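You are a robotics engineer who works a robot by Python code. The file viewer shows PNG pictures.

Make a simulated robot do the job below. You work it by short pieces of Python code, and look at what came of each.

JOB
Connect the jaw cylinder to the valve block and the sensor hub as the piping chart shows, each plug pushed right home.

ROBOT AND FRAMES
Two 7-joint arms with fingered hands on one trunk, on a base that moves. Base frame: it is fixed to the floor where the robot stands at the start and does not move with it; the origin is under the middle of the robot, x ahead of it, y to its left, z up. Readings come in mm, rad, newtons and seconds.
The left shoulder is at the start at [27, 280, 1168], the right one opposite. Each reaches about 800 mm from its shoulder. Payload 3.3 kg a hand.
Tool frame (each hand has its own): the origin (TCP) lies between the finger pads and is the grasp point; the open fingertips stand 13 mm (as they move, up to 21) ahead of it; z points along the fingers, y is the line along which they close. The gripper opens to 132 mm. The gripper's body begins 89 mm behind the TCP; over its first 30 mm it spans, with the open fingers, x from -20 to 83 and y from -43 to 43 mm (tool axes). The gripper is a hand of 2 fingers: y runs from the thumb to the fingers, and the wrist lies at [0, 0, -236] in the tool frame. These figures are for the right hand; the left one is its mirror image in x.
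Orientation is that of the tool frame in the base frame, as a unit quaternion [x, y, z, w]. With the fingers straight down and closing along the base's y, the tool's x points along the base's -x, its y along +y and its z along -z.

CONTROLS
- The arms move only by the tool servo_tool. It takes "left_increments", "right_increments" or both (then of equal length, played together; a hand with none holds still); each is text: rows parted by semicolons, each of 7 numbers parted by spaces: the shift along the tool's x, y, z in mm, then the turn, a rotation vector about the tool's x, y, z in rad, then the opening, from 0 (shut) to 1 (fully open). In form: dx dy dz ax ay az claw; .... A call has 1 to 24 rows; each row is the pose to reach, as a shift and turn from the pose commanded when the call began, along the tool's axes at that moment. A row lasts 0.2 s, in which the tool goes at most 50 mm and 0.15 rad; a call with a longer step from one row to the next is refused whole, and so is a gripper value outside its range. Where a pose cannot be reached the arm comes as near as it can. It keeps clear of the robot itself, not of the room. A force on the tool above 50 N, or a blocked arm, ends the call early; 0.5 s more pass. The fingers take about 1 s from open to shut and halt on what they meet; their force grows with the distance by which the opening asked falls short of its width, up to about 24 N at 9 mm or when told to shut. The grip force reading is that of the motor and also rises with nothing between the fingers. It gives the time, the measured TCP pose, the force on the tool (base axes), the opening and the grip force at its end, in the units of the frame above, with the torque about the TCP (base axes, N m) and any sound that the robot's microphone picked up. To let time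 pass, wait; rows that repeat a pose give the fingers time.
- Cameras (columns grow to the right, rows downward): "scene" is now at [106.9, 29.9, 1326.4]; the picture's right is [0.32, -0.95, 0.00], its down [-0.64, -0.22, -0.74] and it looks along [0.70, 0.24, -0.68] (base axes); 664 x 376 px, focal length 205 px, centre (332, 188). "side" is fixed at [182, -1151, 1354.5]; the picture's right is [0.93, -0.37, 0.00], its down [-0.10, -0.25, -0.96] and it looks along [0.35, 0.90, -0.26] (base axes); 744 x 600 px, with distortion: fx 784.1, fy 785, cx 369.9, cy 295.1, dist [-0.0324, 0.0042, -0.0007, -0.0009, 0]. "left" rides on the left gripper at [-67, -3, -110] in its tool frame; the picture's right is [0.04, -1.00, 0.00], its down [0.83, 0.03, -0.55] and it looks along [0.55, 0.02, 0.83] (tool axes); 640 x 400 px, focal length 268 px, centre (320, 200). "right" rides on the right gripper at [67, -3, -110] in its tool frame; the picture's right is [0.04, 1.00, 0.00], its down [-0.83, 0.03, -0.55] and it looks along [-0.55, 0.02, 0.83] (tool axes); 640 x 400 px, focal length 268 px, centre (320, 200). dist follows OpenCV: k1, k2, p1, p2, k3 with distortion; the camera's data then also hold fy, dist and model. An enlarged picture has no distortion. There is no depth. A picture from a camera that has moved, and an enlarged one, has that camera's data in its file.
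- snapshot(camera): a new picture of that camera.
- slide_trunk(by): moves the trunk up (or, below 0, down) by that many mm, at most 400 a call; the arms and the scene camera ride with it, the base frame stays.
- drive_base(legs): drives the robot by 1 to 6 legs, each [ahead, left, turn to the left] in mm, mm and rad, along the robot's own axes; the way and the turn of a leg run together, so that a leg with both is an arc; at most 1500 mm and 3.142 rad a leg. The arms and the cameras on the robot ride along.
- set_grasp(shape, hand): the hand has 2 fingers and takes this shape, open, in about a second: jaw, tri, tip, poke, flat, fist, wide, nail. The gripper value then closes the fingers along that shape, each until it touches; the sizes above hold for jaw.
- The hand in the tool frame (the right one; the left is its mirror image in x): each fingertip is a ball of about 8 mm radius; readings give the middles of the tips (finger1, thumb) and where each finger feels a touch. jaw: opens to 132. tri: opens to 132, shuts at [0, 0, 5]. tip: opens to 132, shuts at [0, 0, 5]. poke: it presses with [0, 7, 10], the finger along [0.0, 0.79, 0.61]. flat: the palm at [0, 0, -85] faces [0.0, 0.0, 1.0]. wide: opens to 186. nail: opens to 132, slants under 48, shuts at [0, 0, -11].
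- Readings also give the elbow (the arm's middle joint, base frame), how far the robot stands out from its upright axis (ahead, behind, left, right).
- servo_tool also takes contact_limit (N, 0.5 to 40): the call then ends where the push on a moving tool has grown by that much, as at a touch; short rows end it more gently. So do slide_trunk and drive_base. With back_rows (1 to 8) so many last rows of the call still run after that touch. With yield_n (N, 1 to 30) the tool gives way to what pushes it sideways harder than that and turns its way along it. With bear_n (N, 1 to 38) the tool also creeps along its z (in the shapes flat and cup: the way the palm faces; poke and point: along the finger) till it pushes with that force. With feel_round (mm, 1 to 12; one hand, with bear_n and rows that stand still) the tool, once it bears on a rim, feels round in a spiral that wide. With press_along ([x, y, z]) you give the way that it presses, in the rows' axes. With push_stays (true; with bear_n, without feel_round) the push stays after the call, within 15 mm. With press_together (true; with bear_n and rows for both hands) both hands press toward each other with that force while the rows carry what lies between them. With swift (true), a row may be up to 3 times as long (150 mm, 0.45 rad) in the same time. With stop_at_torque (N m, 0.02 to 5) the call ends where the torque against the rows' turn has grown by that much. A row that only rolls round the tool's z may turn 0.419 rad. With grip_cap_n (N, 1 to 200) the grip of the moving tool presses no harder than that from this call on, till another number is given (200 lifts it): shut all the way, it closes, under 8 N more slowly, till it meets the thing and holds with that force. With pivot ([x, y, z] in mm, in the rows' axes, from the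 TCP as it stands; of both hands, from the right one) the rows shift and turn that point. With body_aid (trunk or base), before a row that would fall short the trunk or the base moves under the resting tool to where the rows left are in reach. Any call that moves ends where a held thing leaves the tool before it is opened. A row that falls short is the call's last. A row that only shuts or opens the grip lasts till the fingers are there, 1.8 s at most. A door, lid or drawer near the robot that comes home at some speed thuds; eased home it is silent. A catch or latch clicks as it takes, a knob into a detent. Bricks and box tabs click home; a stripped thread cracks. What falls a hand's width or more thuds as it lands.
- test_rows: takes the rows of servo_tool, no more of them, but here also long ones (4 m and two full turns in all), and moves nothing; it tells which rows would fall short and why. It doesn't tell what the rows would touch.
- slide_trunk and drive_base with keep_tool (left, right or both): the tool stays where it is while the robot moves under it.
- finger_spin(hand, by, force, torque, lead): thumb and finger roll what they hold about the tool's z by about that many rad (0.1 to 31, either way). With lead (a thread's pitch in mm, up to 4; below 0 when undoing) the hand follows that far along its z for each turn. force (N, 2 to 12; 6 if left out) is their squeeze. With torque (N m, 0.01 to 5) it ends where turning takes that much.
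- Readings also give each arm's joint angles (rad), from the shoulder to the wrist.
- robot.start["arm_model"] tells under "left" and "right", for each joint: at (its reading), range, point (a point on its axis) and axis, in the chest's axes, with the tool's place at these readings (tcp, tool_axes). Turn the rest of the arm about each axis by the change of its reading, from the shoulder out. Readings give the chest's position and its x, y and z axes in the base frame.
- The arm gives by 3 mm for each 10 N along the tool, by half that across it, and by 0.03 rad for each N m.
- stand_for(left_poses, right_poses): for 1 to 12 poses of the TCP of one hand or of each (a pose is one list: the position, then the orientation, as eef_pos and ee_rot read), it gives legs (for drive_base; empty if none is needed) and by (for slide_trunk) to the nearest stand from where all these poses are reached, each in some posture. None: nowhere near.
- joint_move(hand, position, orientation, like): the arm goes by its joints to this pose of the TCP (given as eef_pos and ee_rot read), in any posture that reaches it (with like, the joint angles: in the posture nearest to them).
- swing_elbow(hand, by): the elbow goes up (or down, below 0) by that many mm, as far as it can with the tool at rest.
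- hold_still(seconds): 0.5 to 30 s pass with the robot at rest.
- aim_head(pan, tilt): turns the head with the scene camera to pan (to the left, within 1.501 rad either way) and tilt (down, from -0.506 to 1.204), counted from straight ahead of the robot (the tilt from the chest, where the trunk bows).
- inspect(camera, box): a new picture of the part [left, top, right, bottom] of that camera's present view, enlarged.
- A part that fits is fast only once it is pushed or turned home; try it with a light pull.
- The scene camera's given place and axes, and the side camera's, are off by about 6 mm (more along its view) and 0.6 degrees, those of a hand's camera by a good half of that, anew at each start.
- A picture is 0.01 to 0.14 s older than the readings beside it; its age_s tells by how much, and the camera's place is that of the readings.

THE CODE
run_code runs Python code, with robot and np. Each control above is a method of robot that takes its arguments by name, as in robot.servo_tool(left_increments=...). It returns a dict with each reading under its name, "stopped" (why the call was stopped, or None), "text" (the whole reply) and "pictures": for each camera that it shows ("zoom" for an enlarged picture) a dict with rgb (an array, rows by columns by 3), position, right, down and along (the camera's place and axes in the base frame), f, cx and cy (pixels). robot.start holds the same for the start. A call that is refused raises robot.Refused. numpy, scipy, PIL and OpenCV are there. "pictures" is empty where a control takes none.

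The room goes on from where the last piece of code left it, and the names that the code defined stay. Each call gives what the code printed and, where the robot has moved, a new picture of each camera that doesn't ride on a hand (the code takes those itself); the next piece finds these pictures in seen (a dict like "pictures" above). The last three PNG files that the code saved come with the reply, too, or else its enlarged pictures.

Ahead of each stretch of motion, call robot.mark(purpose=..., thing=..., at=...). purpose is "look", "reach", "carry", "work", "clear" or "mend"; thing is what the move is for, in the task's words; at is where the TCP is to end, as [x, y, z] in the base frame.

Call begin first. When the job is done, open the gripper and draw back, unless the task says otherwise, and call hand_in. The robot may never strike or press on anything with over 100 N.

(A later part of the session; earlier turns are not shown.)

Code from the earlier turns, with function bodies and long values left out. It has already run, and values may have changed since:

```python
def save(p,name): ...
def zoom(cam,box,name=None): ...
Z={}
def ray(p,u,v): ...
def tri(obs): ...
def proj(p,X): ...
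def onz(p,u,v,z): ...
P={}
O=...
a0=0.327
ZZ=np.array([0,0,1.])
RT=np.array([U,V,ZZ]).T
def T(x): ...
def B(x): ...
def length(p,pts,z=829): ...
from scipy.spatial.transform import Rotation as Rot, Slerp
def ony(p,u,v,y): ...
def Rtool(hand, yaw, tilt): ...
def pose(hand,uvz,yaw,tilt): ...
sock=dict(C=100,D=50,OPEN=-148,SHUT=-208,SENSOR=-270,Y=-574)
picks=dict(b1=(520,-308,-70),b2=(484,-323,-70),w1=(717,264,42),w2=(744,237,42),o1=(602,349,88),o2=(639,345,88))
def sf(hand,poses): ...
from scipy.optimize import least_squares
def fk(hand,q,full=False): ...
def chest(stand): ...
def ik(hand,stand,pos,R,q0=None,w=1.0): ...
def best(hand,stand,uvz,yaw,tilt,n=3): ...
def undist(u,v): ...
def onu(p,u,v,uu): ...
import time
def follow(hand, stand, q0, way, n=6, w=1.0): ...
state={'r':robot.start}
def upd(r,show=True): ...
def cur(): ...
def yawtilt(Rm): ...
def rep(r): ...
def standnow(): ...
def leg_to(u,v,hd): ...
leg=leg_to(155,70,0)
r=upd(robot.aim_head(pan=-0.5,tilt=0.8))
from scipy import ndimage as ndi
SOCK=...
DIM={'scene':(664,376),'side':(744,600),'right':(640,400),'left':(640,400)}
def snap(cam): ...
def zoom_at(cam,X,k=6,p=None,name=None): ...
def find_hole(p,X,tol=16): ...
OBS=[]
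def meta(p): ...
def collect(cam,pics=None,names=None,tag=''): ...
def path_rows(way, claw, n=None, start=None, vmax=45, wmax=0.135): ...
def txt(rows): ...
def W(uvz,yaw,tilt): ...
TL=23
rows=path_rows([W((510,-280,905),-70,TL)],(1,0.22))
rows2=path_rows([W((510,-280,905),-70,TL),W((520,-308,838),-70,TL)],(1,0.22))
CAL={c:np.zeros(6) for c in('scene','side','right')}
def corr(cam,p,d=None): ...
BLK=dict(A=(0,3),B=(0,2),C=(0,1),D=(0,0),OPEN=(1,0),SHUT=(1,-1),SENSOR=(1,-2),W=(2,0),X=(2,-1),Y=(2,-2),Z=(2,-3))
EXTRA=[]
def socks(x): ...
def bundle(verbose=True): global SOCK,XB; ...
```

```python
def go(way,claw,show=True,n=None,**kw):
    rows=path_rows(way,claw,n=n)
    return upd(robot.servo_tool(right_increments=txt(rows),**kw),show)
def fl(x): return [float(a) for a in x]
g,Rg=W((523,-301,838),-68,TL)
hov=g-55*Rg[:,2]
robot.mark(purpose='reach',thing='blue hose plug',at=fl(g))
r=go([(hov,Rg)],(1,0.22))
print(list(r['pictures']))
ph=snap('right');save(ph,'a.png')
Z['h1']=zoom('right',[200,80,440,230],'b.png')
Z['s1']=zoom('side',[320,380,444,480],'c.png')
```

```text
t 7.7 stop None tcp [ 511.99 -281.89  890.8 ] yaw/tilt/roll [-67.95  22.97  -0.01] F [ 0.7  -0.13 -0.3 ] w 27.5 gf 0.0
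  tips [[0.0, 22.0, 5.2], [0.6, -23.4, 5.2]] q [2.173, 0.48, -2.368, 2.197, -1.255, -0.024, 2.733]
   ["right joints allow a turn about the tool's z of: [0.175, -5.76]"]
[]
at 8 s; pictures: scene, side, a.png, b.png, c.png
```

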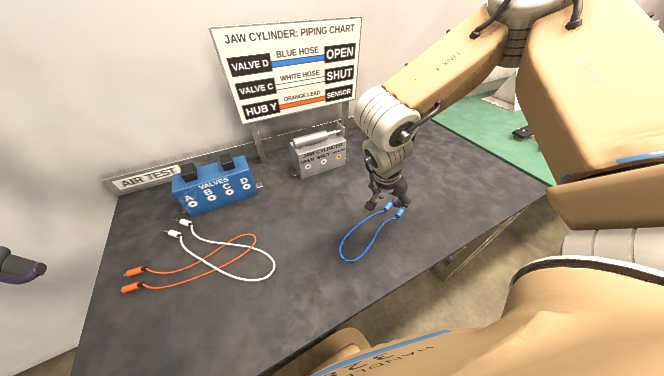

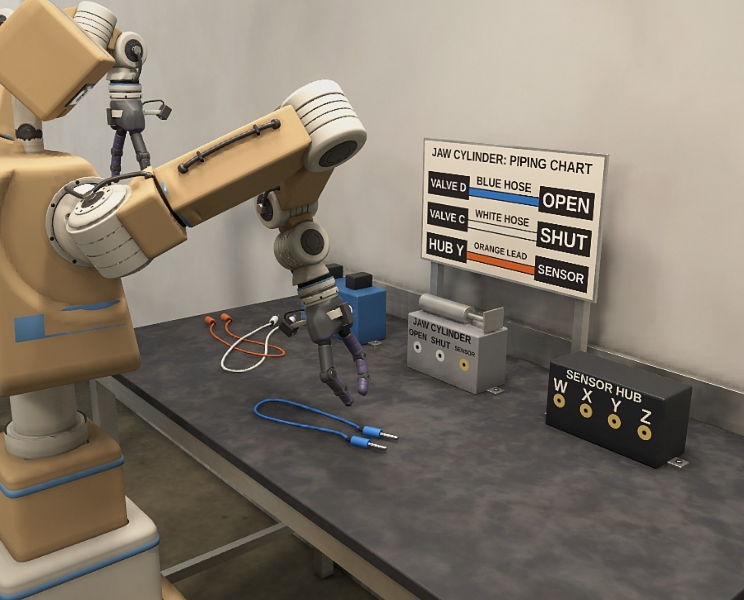

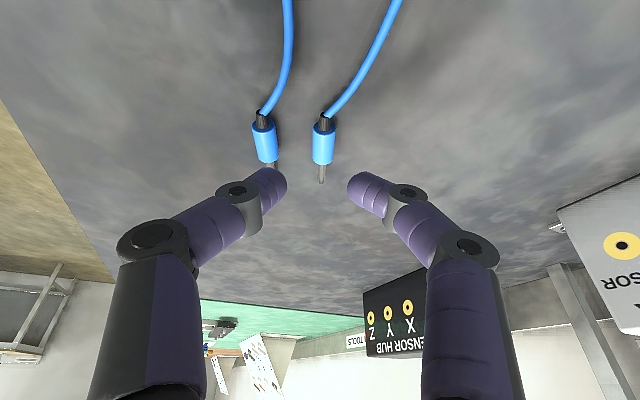

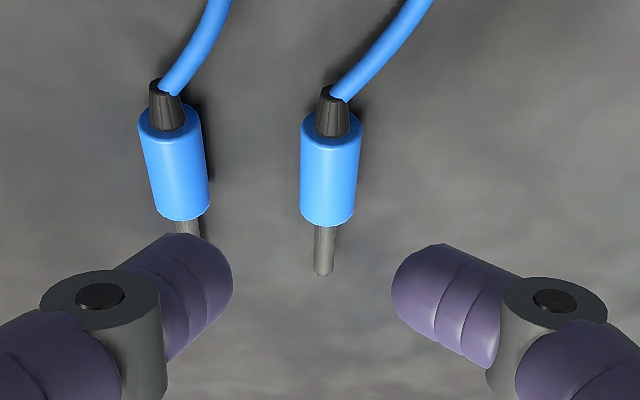

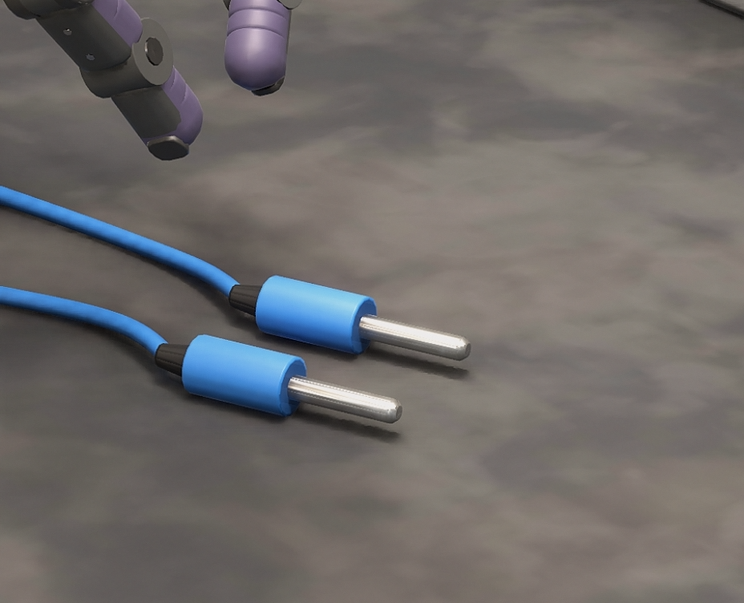

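```python
def tips_world():
    p,Rm=cur();return [p+Rm@np.array(t) for t in state['r']['right_fingertips']]
tw=tips_world()
for nm,q in (('raw',Z['h1']),('cal',corr('right',Z['h1']))):
    print(nm,[proj(q,t) for t in tw],proj(q,np.mean(tw,0)))
print('side',[proj(corr('side',Z['s1']),t) for t in tw])
collect('right',tag='h1')
Z['h1t']=zoom('right',[240,130,400,230],'a.png')
Z['h1p']=zoom('right',[265,100,385,190],'b.png')
print([proj(corr('right',Z['h1t']),t) for t in tw],Z['h1t']['f'])
```

```text
raw [array([430.79, 277.89]), array([188.92, 266.72])] [310.48 272.34]
cal [array([432.66, 279.66]), array([187.39, 268.94])] [310.59 274.33]
side [array([251.31,  66.86]), array([164.37, 128.01])]
right {'SENSOR': [8.2, 2.1], 'X': [3.9, 4.1], 'Y': [3.7, 4.3], 'Z': [3.4, 4.6]}
[array([489. , 219.5]), array([121.09, 203.41])] 1073.7
at 8 s; pictures: a.png, b.png
```

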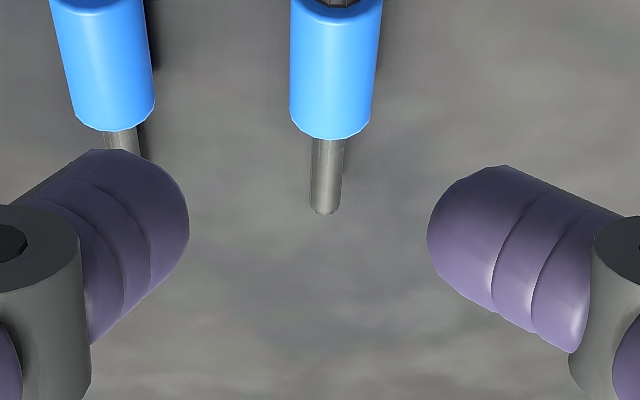

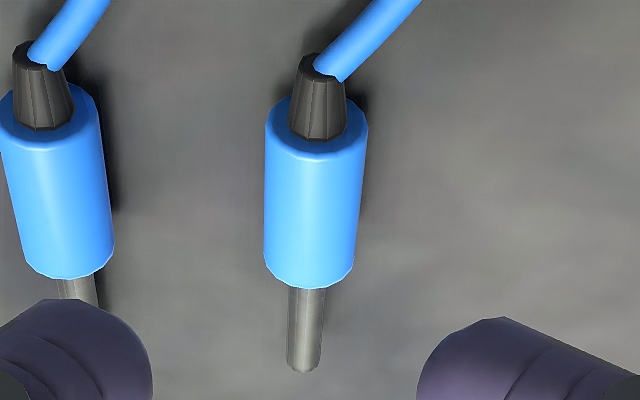

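```python
EXTRA+= [('right',meta(Z['h1t']),tw[0],np.array([492,230.]),(0.5,0.9)),('right',meta(Z['h1t']),tw[1],np.array([125,214.]),(0.5,0.9)),
         ('side',meta(Z['s1']),tw[0],np.array([255,63.]),(1.2,1.2)),('side',meta(Z['s1']),tw[1],np.array([172,127.]),(1.5,1.5))]
bundle()
h=corr('right',Z['h1p']);s=corr('side',Z['s1'])
for nm,a,b in [('tip',(303,362),(467,349)),('front',(309,255),(364,326)),('back',(317,121),(272,303)),('boot',(322,68),(233,297))]:
    x,e=tri([(h,*a),(s,*b)]);P['b1'+nm]=x;print(nm,T(x),e)
d=(P['b1back']-h['position'])@h['along'];print('dia',(368-265)*d/h['f'],'pin',36*((P['b1tip']-h['position'])@h['along'])/h['f'])
ax=T(P['b1tip']-P['b1boot']);print('yaw',np.degrees(np.arctan2(ax[1],ax[0])),np.linalg.norm(ax),np.linalg.norm(P['b1front']-P['b1back']),np.linalg.norm(P['b1front']-P['b1tip']))
```

```text
rms 0.037521332477542954 geom [ 770.69   53.25  768.78 -150.96  765.94 -474.56  872.05   -9.11   49.8    59.77   49.76   -0.49    0.6    -0.11] sd [1.15 1.03 0.98 0.96 1.23 1.11 0.98 3.12]
{'scene': array([-2.54, -1.  ,  4.32,  5.35,  0.26,  0.84]), 'side': array([-0.39, -0.17,  4.42, -2.59,  1.64, -7.8 ]), 'right': array([ 0.16, -1.63,  4.29,  2.51, -3.58,  0.31])} sd right [0.44 0.63 0.97 1.5  1.62 2.08]
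{'C': [771.2, 103.0, 872.0], 'D': [770.7, 53.2, 872.0], 'OPEN': [768.8, -151.0, 872.0], 'SHUT': [768.3, -210.7, 872.0], 'SENSOR': [767.8, -270.5, 872.0], 'Y': [765.0, -574.1, 872.0]}
tip [ 542.23 -347.58  829.5 ] [0.26 0.26]
front [ 531.17 -320.82  829.43] [0.1 0.1]
back [ 521.22 -295.34  829.11] [0.72 0.72]
boot [ 517.01 -285.79  829.17] [0.19 0.19]
dia 14.956764009144734 pin 6.63724358505787
yaw -67.792381609984 66.74085471838727 27.357450453774728 28.955978102851606
at 8 s; pictures: none, as the robot has not moved
```

```python
TIPM=np.array([0.3,-0.7,5.2])
def grasp_pose(front,yaw,back=15,z=829.8,tilt=None):
    Rg=Rtool('right',np.radians(yaw),np.radians(TL if tilt is None else tilt))
    c=np.array([front[0]-back*np.cos(np.radians(yaw)),front[1]-back*np.sin(np.radians(yaw)),z])
    return B(c)-Rg@TIPM,Rg
g,Rg=grasp_pose((531.2,-320.8),-67.8)
print(T(g))
robot.mark(purpose='reach',thing='blue hose plug',at=fl(g))
r=go([(g,Rg)],(0.22,0.18),n=7)
Z['h2']=zoom('right',[240,130,400,230],'a.png')
Z['s2']=zoom('side',[320,380,444,480],'b.png')
```

```text
[ 525.52 -305.02  834.7 ]
t 9.4 stop None tcp [ 528.5  -305.12  834.7 ] yaw/tilt/roll [-67.95  22.87  -0.06] F [-1.16  1.24  4.9 ] w 24.4 gf 0.1
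  tips [[-0.9, 19.3, 4.9], [0.4, -21.2, 5.1]] q [1.96, 0.559, -2.358, 2.035, -1.253, -0.194, 2.587]
   ['right_touch: [[5.4, 19.0, 14.2], [4.4, -23.3, 14.2]]', "right joints allow a turn about the tool's z of: [0.349, -5.585]"]
at 9 s; pictures: scene, side, a.png, b.png
```

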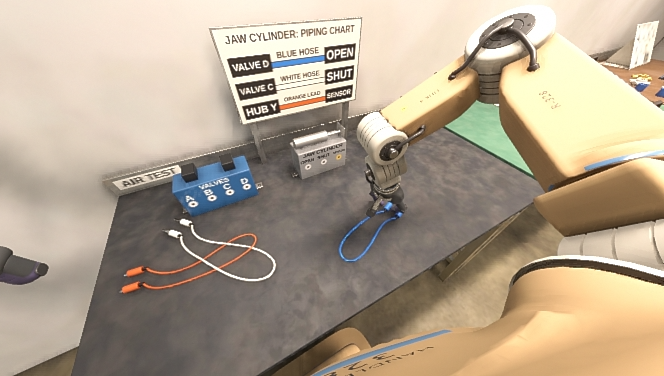

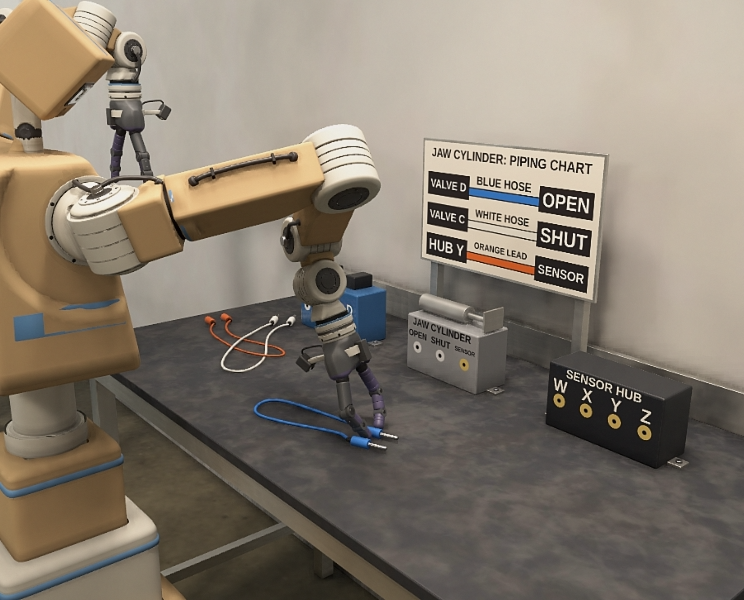

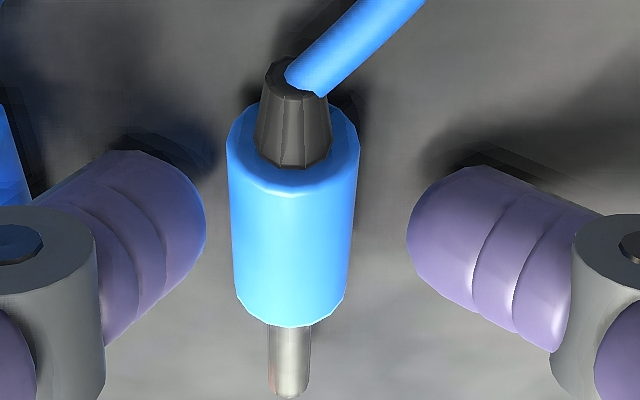

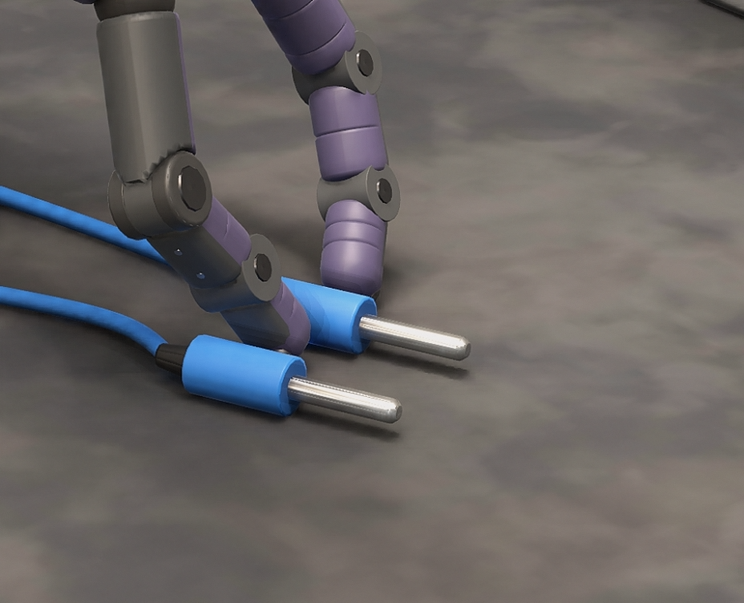

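```python
CMD={'p':B([528.5,-304.2,832.5]),'R':Rg.copy()}
def send(rows,show=True,**kw):
    rows=np.atleast_2d(np.array(rows,float))
    r=robot.servo_tool(right_increments=txt(rows),**kw)
    CMD['p']=CMD['p']+CMD['R']@rows[-1,:3];CMD['R']=CMD['R']@Rot.from_rotvec(rows[-1,3:6]).as_matrix()
    upd(r,show)
    if r['stopped'] or 'bear_n' in kw or 'yield_n' in kw: CMD['p'],CMD['R']=cur()
    if show: print('  meas-cmd',T(cur()[0]-CMD['p']),(RT.T@Rot.from_matrix(cur()[1]@CMD['R'].T).as_rotvec()*1e3).round(0))
    return r
def go(way,claw,show=True,n=None,vmax=45,**kw):
    return send(path_rows(way,claw,n=n,start=(CMD['p'],CMD['R']),vmax=vmax),show,**kw)
def test(way,claw=0):
    rows=path_rows(way,claw,start=(CMD['p'],CMD['R']));print(len(rows),robot.test_rows(right_increments=txt(rows))['text'])
up=CMD['R'].T@ZZ
d=np.array([0,-1.7,0])+0.6*up
r=send([np.r_[d,0,0,0,0.14],np.r_[d,0,0,0,0.07],np.r_[d,0,0,0,0],np.r_[d,0,0,0,0],np.r_[d,0,0,0,0]])
Z['h3']=zoom('right',[240,140,400,240],'a.png')
Z['s3']=zoom('side',[320,380,444,480],'b.png')
```

```text
t 11.0 stop None tcp [ 525.94 -304.26  834.  ] yaw/tilt/roll [-67.93  22.82   0.04] F [-0.48 -0.16  3.1 ] w 16.1 gf 23.9
  tips [[0.4, 11.2, 3.7], [0.2, -12.8, 2.7]] q [1.96, 0.562, -2.36, 2.044, -1.253, -0.199, 2.592]
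   ['right_mean force: [0.16, -0.29, 2.29]', 'right_touch: [[1.2, 6.0, 4.6], [0.6, -7.5, 4.4]]', "right joints allow a turn about the tool's z of: [0.349, -5.585]"]
  meas-cmd [-0.98  0.59  0.9 ] [ 3.  0. -2.]
at 11 s; pictures: scene, side, a.png, b.png
```

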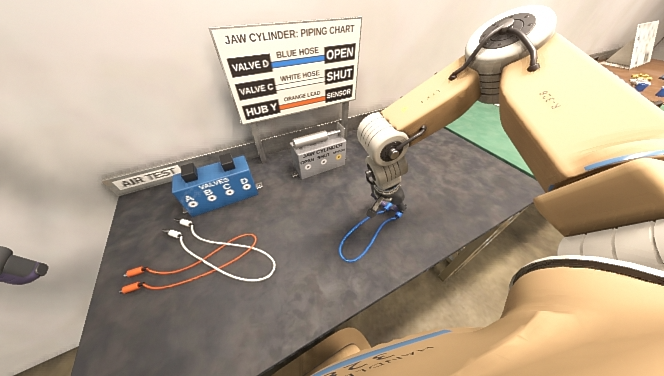

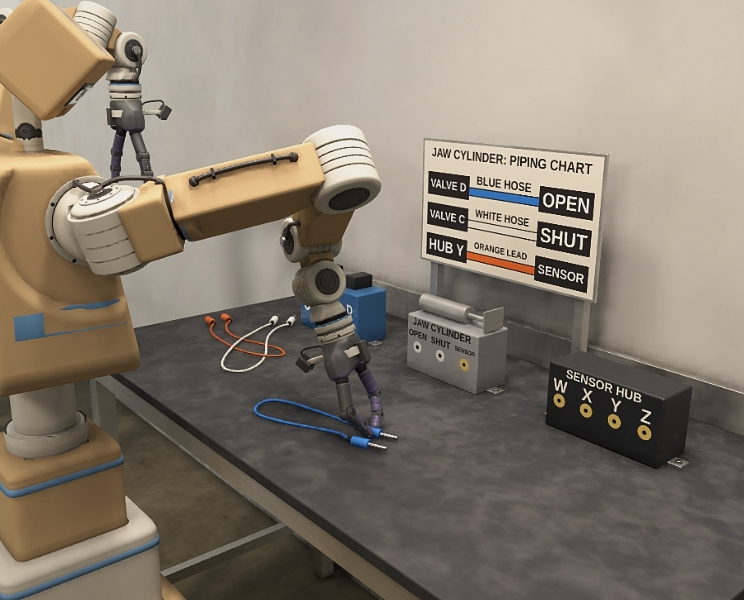

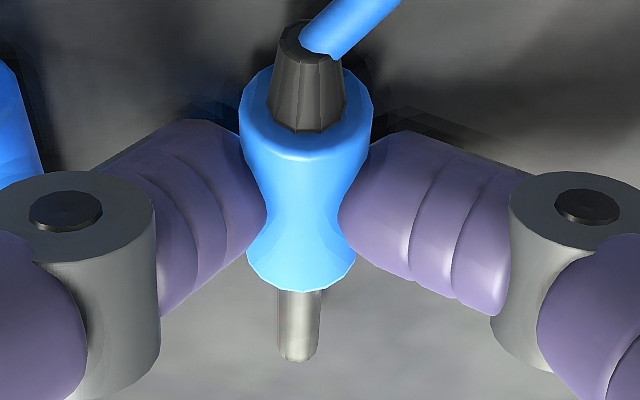

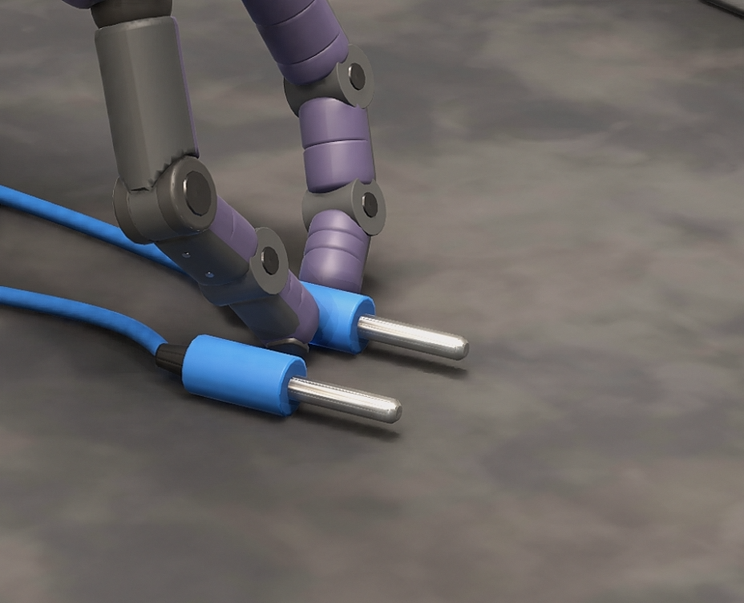

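```python
h=corr('right',Z['h3']);s=corr('side',Z['s3'])
tip,e=tri([(h,297,347),(s,465,347)]);print(T(tip),e)
p,Rm=cur();tipT=Rm.T@(tip-p);axT=Rm.T@B([np.cos(np.radians(-67.8)),np.sin(np.radians(-67.8)),0]);print(tipT,axT)
FACE=-0.009
NRM=B([np.cos(FACE),np.sin(FACE),0])
def insert_pose(k,gap,tipT,axT):
    Rn=Rtool('right',FACE,np.radians(TL))
    a=Rn@axT;c=np.cross(a,NRM);Rn=Rot.from_rotvec(c/max(1e-9,np.linalg.norm(c))*np.arcsin(np.linalg.norm(c))).as_matrix()@Rn
    return SOCK[k]-gap*NRM-Rn@tipT,Rn
pi,Ri=insert_pose('OPEN',10,tipT,axT);print(T(pi),yawtilt(Ri))
way=[W((532,-302,868),-66,TL),W((610,-215,895),-28,TL),(pi-25*NRM+3*ZZ,Ri),(pi,Ri)]
test(way)
```

```text
[ 542.74 -346.7   829.93] [0.19 0.19]
[-40.5   -0.38  21.45] [-0.92  0.    0.39]
[ 713.14 -149.97  876.11] [-0.65 22.82 -0.  ]
16 every row is in reach
right fingertips at the last pose, as now bent (base frame): [[721.0, 96.0, 875.0], [728.0, 73.0, 875.0]]
at 11 s; pictures: scene, side
```

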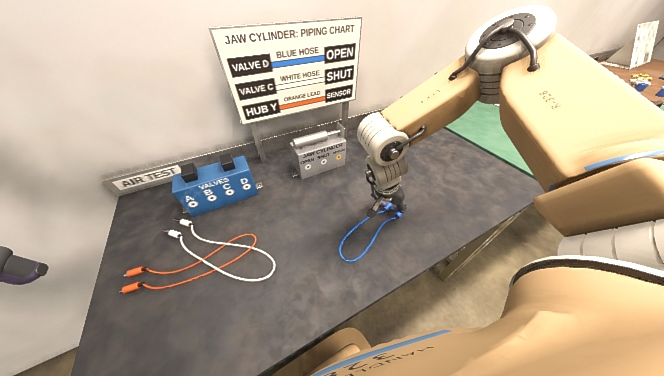

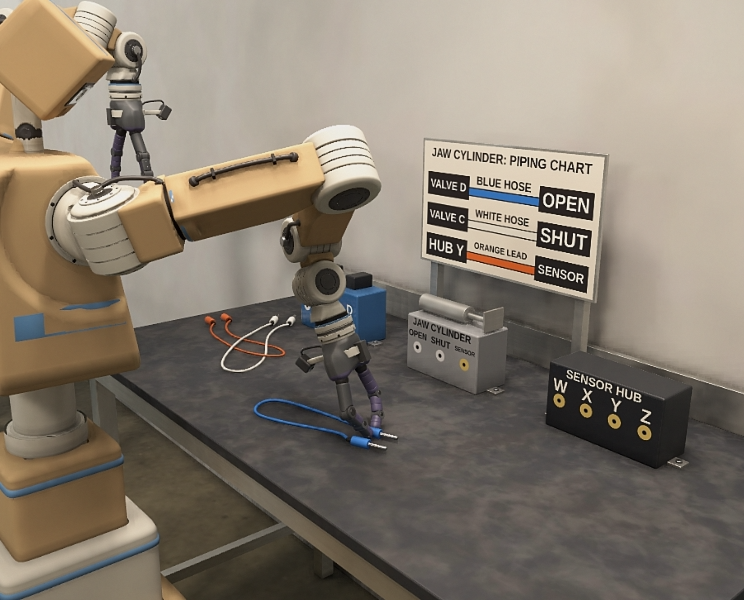

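```python
robot.mark(purpose='carry',thing='blue hose plug to OPEN',at=fl(pi))
r=go(way,0,n=18)
def look(k,tag=None):
    p,Rm=cur();X=p+Rm@tipT
    hp=zoom_at('right',X-8*NRM,4,name='a.png');sp=zoom_at('side',X-8*NRM,8,name='b.png')
    Z['hp'],Z['sp']=hp,sp
    for cam,q in(('right',hp),('side',sp)):
        c=corr(cam,q);print(cam,'pred tip',proj(c,X),'pred front',proj(c,X-29*(Rm@axT)),'pred hole',proj(c,SOCK[k]),'found',find_hole(q,SOCK[k],8))
    return hp,sp
hp,sp=look('OPEN')
save(snap('right'),'c.png')
```

```text
t 12.4 stop stopped in row 5 (right hand): the held thing left the tool; the commanded pose is now the measured one tcp [ 528.76 -303.73  863.2 ] yaw/tilt/roll [-66.09  22.91   0.35] F [-0.32 -0.31 -0.7 ] w 0.2 gf 5.3
  tips [[0.6, 6.9, 4.8], [-0.1, -8.4, 4.8]] q [2.04, 0.583, -2.325, 2.094, -1.299, -0.148, 2.571]
   ["right joints allow a turn about the tool's z of: [0.349, -5.585]", 'stopped in row 5 (right hand): the held thing left the tool; the commanded pose is now the measured one']
  meas-cmd [0. 0. 0.] [0. 0. 0.]
right pred tip [370.05 228.88] pred front [372.54 125.48] pred hole [3728.06  -31.36] found None
side pred tip [388.12 279.81] pred front [248.61 251.45] pred hole [ 529.01 -293.81] found None
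at 12 s; pictures: scene, side, a.png, b.png, c.png
```

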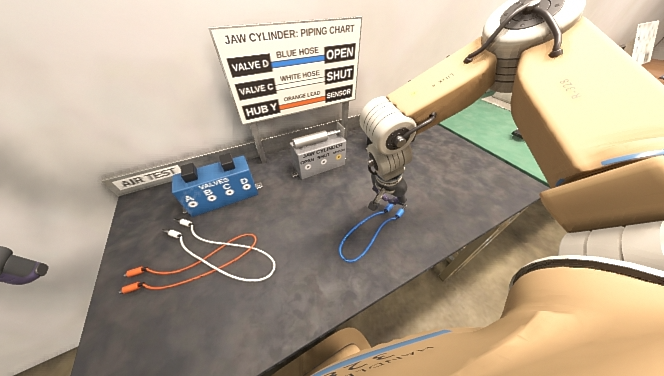

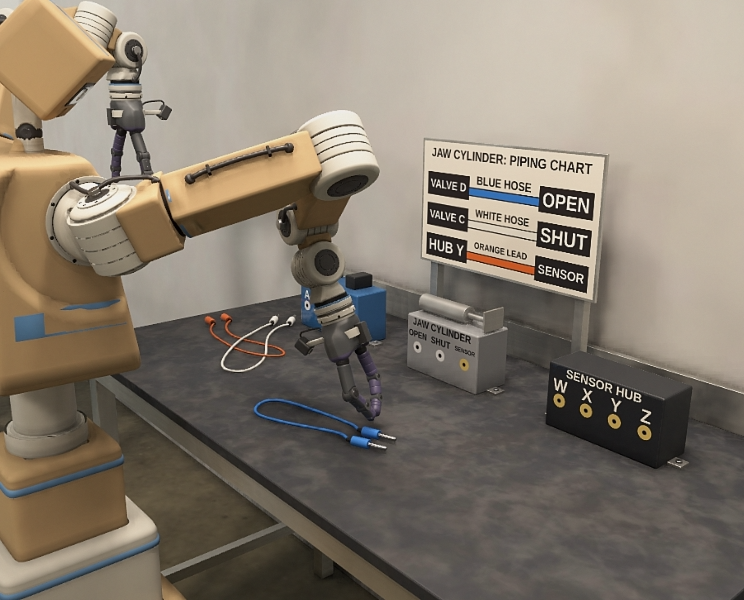

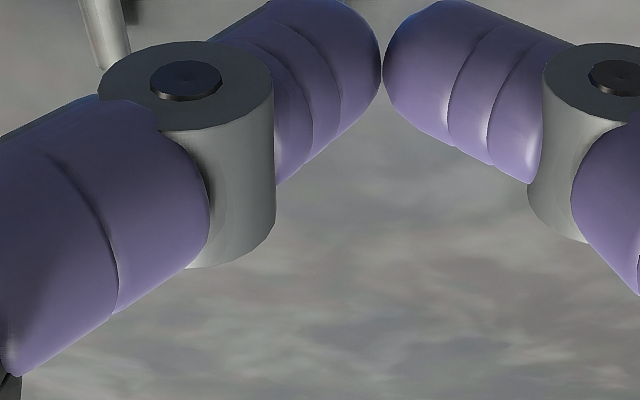

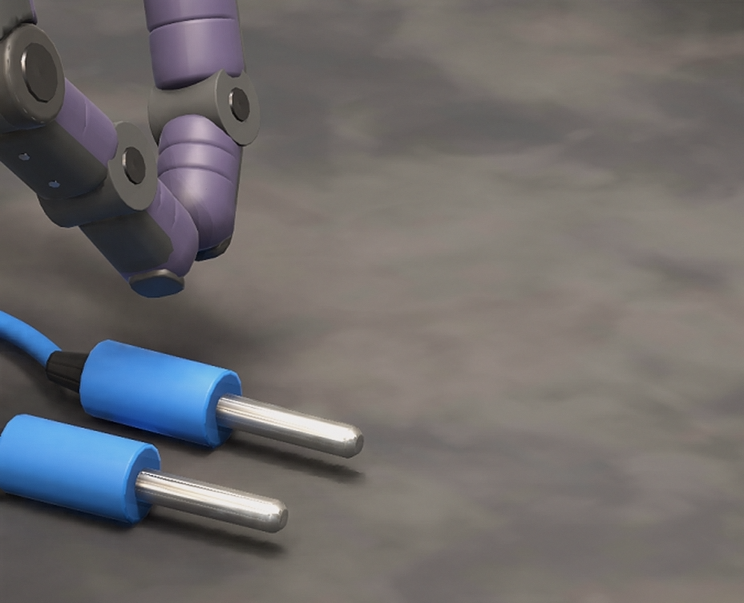

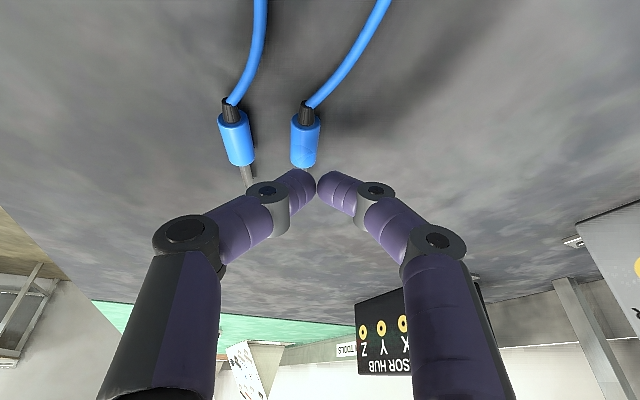

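```python
t0=time.time()
qn=np.array(state['r']['right_joint angles'])
targets={**{k:((753,T(SOCK[k])[1],865),0) for k in sock},**{k:((p[0]+8,p[1]+3,824),p[2]) for k,p in picks.items()}}
for tl in (0,10):
  for stand in [(153,70,0,0),(165,70,15,0),(165,70,15,100),(165,80,30,0),(165,80,30,100),(170,80,38,50)]:
    out=[]
    for k,(p,yaw) in targets.items():
        if k in('SHUT','w2','o2','SENSOR','Y'):continue
        if stand[2]<20 and k in('w1','o1','C'):continue
        q,e,mg=ik('right',stand,B(p),Rtool('right',np.radians(yaw),np.radians(tl)),qn if k[0]=='b' else np.array([1.6,0.3,-1.9,1.0,-1.1,0,0.8]))
        out.append(f"{k}:{'%.2f'%mg.min() if e<1 else 'X%d'%e}j{mg.argmin()+1}")
    print(tl,stand,' '.join(out))
print(time.time()-t0)
```

```text
0 (153, 70, 0, 0) D:X76j3 OPEN:X38j3 b1:0.26j5 b2:0.23j5
0 (165, 70, 15, 0) D:X18j3 OPEN:0.27j5 b1:0.07j5 b2:0.20j5
0 (165, 70, 15, 100) D:X28j3 OPEN:0.36j3 b1:0.36j5 b2:0.40j5
0 (165, 80, 30, 0) C:0.29j3 D:0.29j5 OPEN:0.18j5 b1:0.20j4 b2:0.13j4 w1:X39j3 o1:X46j2
0 (165, 80, 30, 100) C:0.29j3 D:0.32j5 OPEN:0.31j5 b1:0.43j4 b2:0.37j4 w1:X55j3 o1:X61j2
0 (170, 80, 38, 50) C:0.30j5 D:0.29j5 OPEN:0.16j5 b1:0.26j4 b2:0.22j4 w1:X15j3 o1:X18j3
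10 (153, 70, 0, 0) D:X48j2 OPEN:X3j3 b1:0.24j5 b2:0.21j5
10 (165, 70, 15, 0) D:0.26j3 OPEN:0.30j5 b1:0.07j5 b2:0.00j5
10 (165, 70, 15, 100) D:0.00j3 OPEN:0.37j5 b1:0.27j5 b2:0.29j5
10 (165, 80, 30, 0) C:0.30j5 D:0.30j5 OPEN:0.19j5 b1:0.07j4 b2:0.00j4 w1:X5j3 o1:X9j2
10 (165, 80, 30, 100) C:0.32j5 D:0.34j5 OPEN:0.35j5 b1:0.33j4 b2:0.26j4 w1:X23j3 o1:X27j2
10 (170, 80, 38, 50) C:0.31j5 D:0.30j5 OPEN:0.19j5 b1:0.14j4 b2:0.10j4 w1:0.37j5 o1:0.18j2
13.209406852722168
at 12 s; pictures: none, as the robot has not moved
```

```python
robot.mark(purpose='mend',thing='blue hose plug',at=fl(B([524,-308,826])))
r=upd(robot.set_grasp(shape='nail',hand='right'))
r=go([W((521,-301,858),-67,12)],(0.6,0.2),n=7)
p,Rm=cur()
Z['h4']=zoom('right',[220,100,420,225],'a.png')
Z['s4']=zoom_at('side',p,7,name='b.png')
Z['c4']=zoom_at('scene',p,6,name='c.png')
```

```text
t 13.3 stop None tcp [ 528.66 -303.7   863.3 ] yaw/tilt/roll [-66.09  22.91   0.35] F [0.57 0.44 0.8 ] w 124.6 gf 0.1
  tips [[0.6, 70.7, 5.1], [0.1, -71.0, 5.9]] q [2.04, 0.583, -2.325, 2.094, -1.299, -0.148, 2.571]
t 15.3 stop None tcp [ 521.63 -300.79  857.5 ] yaw/tilt/roll [-67.18  12.23  -0.04] F [1.08 0.06 0.3 ] w 28.5 gf 0.1
  tips [[-0.1, 20.7, -11.4], [0.4, -26.0, -10.5]] q [2.059, 0.747, -2.304, 2.04, -1.215, -0.033, 2.372]
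   ["right joints allow a turn about the tool's z of: [0.698, -5.411]"]
  meas-cmd [ 0.63  0.21 -0.5 ] [-4. -1. -3.]
at 15 s; pictures: scene, side, a.png, b.png, c.png
```

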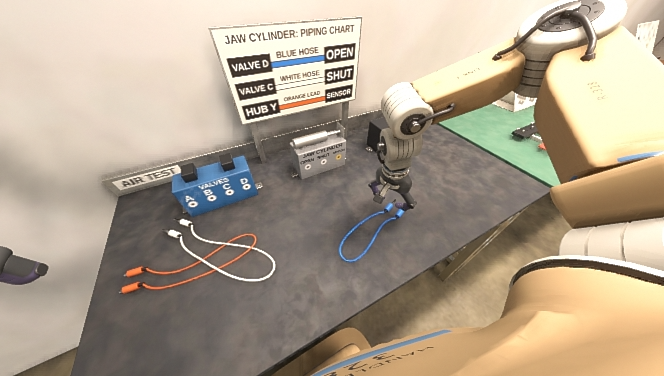

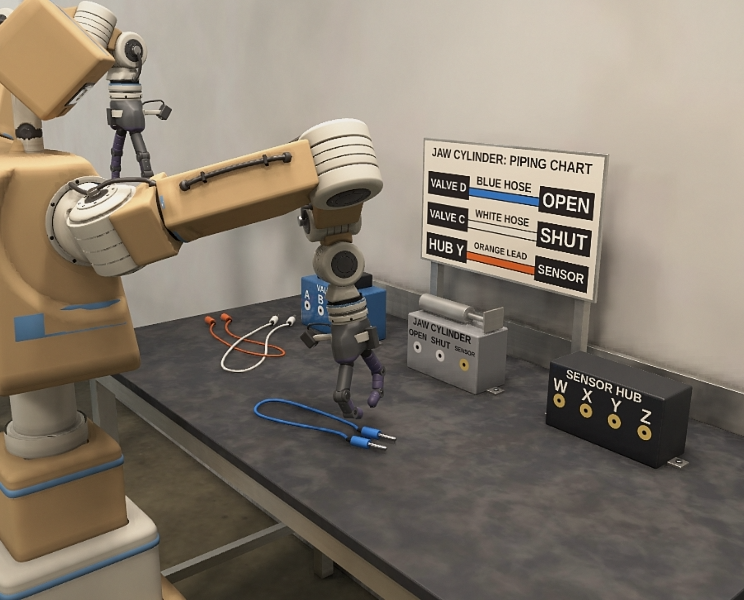

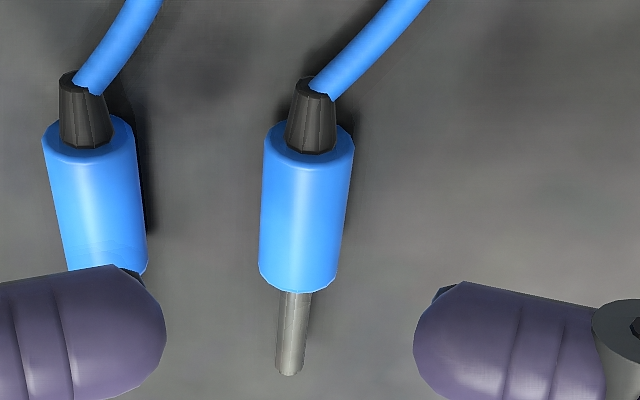

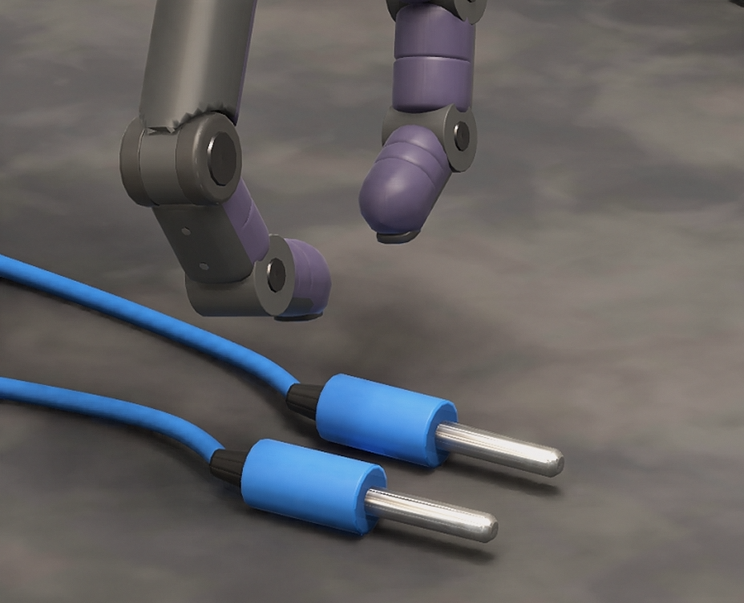

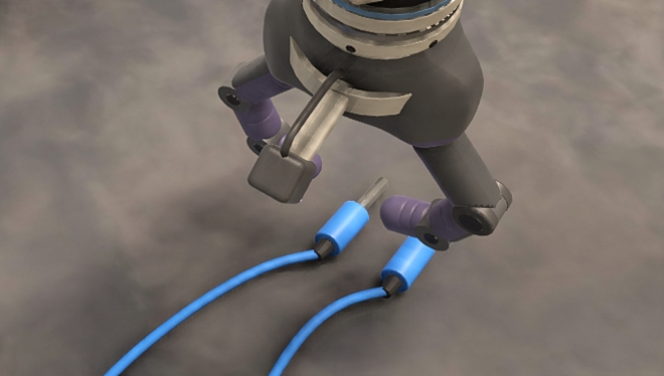

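```python
def ontool(cam,pic,u,v,x):
    p,Rm=cur();o,d=ray(corr(cam,pic),u,v);o=Rm.T@(o-p);d=Rm.T@d;return o+d*(x-o[0])/d[0]
for nm,px,x in [('thumb pin',(276,273),-10.5),('f1 pin',(461,135),-10.5),('thumb mid pin',(223,160),-12.5),('thumb knuckle bottom',(272,316),-10),('nail f1 front corner',(412,241),-4),('nail thumb',(318,319),-5)]:
    print(nm,ontool('side',Z['s4'],*px,x))
p,Rm=cur()
tw=tips_world()
Z['h5']=zoom('right',[330,170,430,233],'a.png')
Z['h6']=zoom('right',[130,120,510,358],'b.png')
Z['s5']=zoom_at('side',p+np.array([0,0,10]),14,name='c.png')
print([proj(corr('right',Z['h5']),t) for t in tw],[proj(corr('side',Z['s5']),t) for t in tw],Z['s5']['f'])
```

```text
thumb pin [-10.5  -50.32 -23.74]
f1 pin [-10.5   37.39 -22.72]
thumb mid pin [-12.5  -65.36 -54.11]
thumb knuckle bottom [-10.   -54.31 -15.77]
nail f1 front corner [-4.   18.53 -4.91]
nail thumb [ -5.   -28.37  -4.96]
[array([235.44, 220.69]), array([-448.87,  183.83])] [array([412.48, 210.71]), array([214.11, 372.08])] 10967.3
at 15 s; pictures: a.png, b.png, c.png
```

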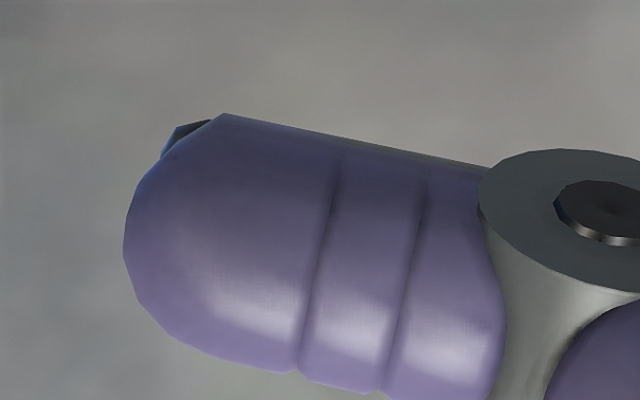

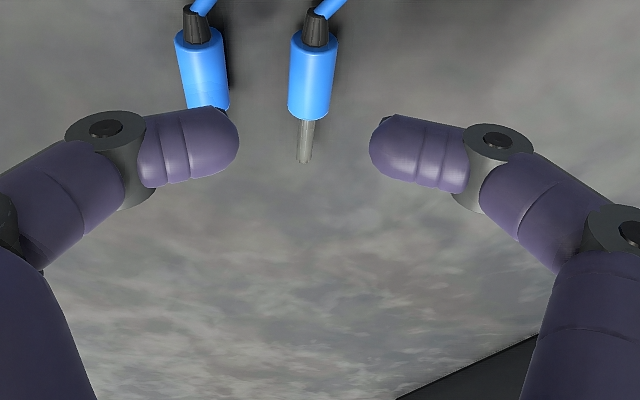

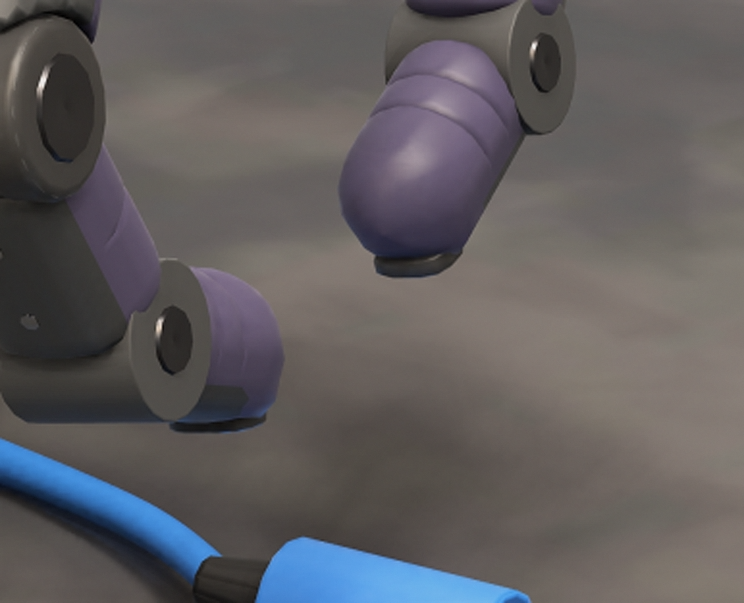

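```python
h=corr('right',Z['h4']);s=corr('side',Z['s4'])
Q={}
for nm,a,b in [('tip',(289,367),(560,463)),('front',(298,262),(440,437)),('back',(310,142),(331,406)),('boot',(315,88),(291,396)),
               ('2back',(88,138),(257,470)),('2boot',(79,82),(214,461))]:
    x,e=tri([(h,*a),(s,*b)]);Q[nm]=T(x);print(nm,T(x),e)
ax=Q['tip']-Q['boot'];yw=np.degrees(np.arctan2(ax[1],ax[0]));print('yaw',yw)
lat=np.array([-np.sin(np.radians(yw)),np.cos(np.radians(yw)),0]);print('neighbour lateral',(Q['2back']-Q['back'])@lat)
print('dia',(355-264)*((B(Q['back'])-h['position'])@h['along'])/h['f'])
```

```text
tip [ 536.99 -348.69  829.82] [0.25 0.25]
front [ 526.75 -321.33  829.08] [0.01 0.01]
back [ 517.42 -295.67  829.96] [0.17 0.17]
boot [ 513.9  -286.24  830.03] [0.29 0.29]
2back [ 484.43 -310.38  830.21] [0.12 0.12]
2boot [ 480.47 -300.89  830.05] [0.33 0.33]
yaw -69.71316946776685
neighbour lateral -36.047330838294826
dia 14.848169350911819
at 15 s; pictures: none, as the robot has not moved
```

```python
ZT=820.2;TL=8
TIPM=np.array([0.15,-2.65,-11.0])
def nail_pose(front,yaw,lat,h,back=16,tilt=None):
    tl=np.radians(TL if tilt is None else tilt)
    Rg=Rtool('right',np.radians(yaw),tl);c,s=np.cos(np.radians(yaw)),np.sin(np.radians(yaw))
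    b=np.array([front[0]-back*c-lat*s,front[1]-back*s+lat*c,ZT+8.1*np.cos(tl)+5.5*np.sin(tl)+h])
    return B(b)-Rg@TIPM,Rg
fr=Q['front']
w1=nail_pose(fr,yw,6,16);w2=nail_pose(fr,yw,7.5,5.5);w3=nail_pose(fr,yw,13,4);w4=nail_pose(fr,yw,18,0.5)
robot.mark(purpose='mend',thing='blue hose plug',at=fl(w4[0]))
r=go([w1,w2,w3,w4],0.2,n=10,contact_limit=7)
p,Rm=cur()
Z['h7']=zoom('right',[220,120,420,245],'a.png')
Z['s7']=zoom_at('side',p,7,name='b.png')
```

```text
t 17.8 stop stopped in row 8 (right hand): the force on the tool changed by as much as was asked; the commanded pose now lies on the row's line, as far along as the tool got tcp [ 530.74 -305.99  827.  ] yaw/tilt/roll [-69.65   8.1    0.05] F [ 0.41 -0.03  1.1 ] w 27.2 gf 0.1
  tips [[-0.1, 20.7, -11.4], [0.2, -22.4, -10.8]] q [1.887, 0.815, -2.19, 1.892, -1.21, -0.052, 2.251]
   ['right_touch: [-, [0.8, -44.5, -8.1]]', "right joints allow a turn about the tool's z of: [0.698, -5.236]", "stopped in row 8 (right hand): the force on the tool changed by as much as was asked; the commanded pose now lies on the row's line, as far along as the tool got"]
  meas-cmd [0. 0. 0.] [0. 0. 0.]
at 18 s; pictures: scene, side, a.png, b.png
```

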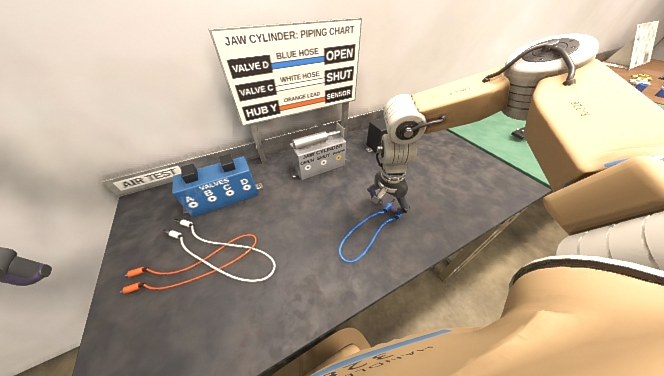

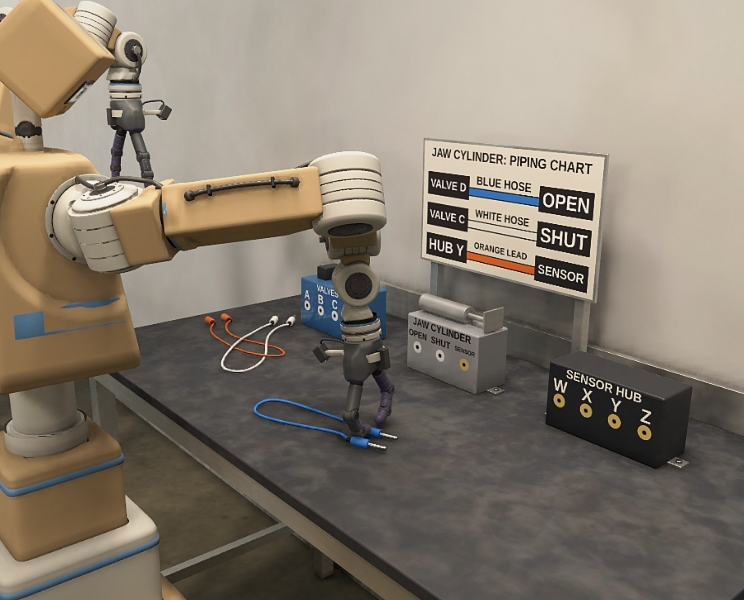

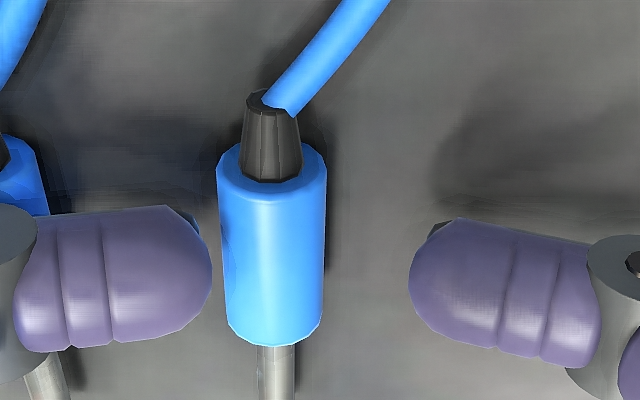

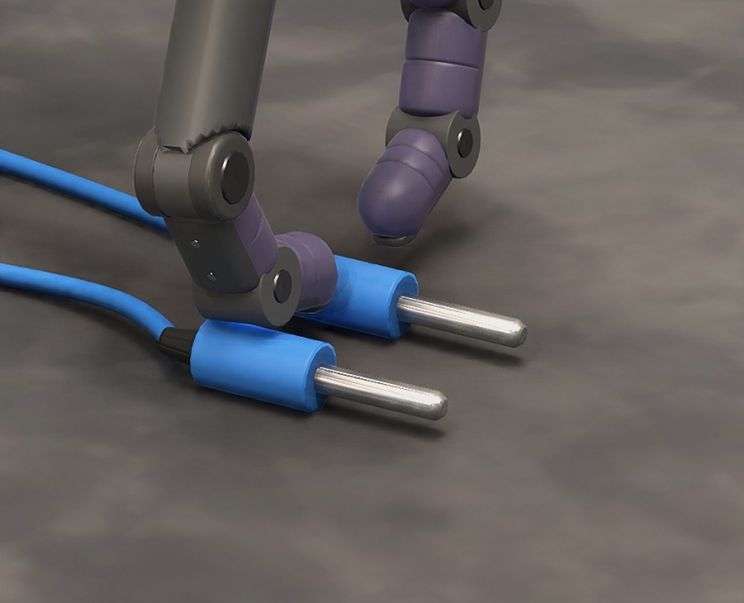

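```python
up=CMD['R'].T@ZZ;ey=np.array([0,1.,0])
rows=[np.r_[s*ey+dz*up,0,0,0,0.2] for s,dz in [(3,0.5),(7,0),(11,-1.8),(15,-5),(18,-7.5),(19.5,-8.5)]]
r=send(rows,contact_limit=7)
p,Rm=cur()
Z['h7']=zoom('right',[220,120,420,245],'a.png')
Z['s7']=zoom_at('side',p,7,name='b.png')
```

```text
t 19.3 stop None tcp [ 551.21 -296.99  819.2 ] yaw/tilt/roll [-69.65   8.1    0.05] F [-0.16 -0.16  0.3 ] w 27.2 gf 0.0
  tips [[-0.1, 20.7, -11.4], [0.2, -22.4, -10.8]] q [1.847, 0.756, -2.18, 1.792, -1.187, -0.035, 2.222]
   ["right joints allow a turn about the tool's z of: [0.873, -5.236]"]
  meas-cmd [2.19 2.22 0.68] [0. 0. 0.]
at 19 s; pictures: scene, side, a.png, b.png
```

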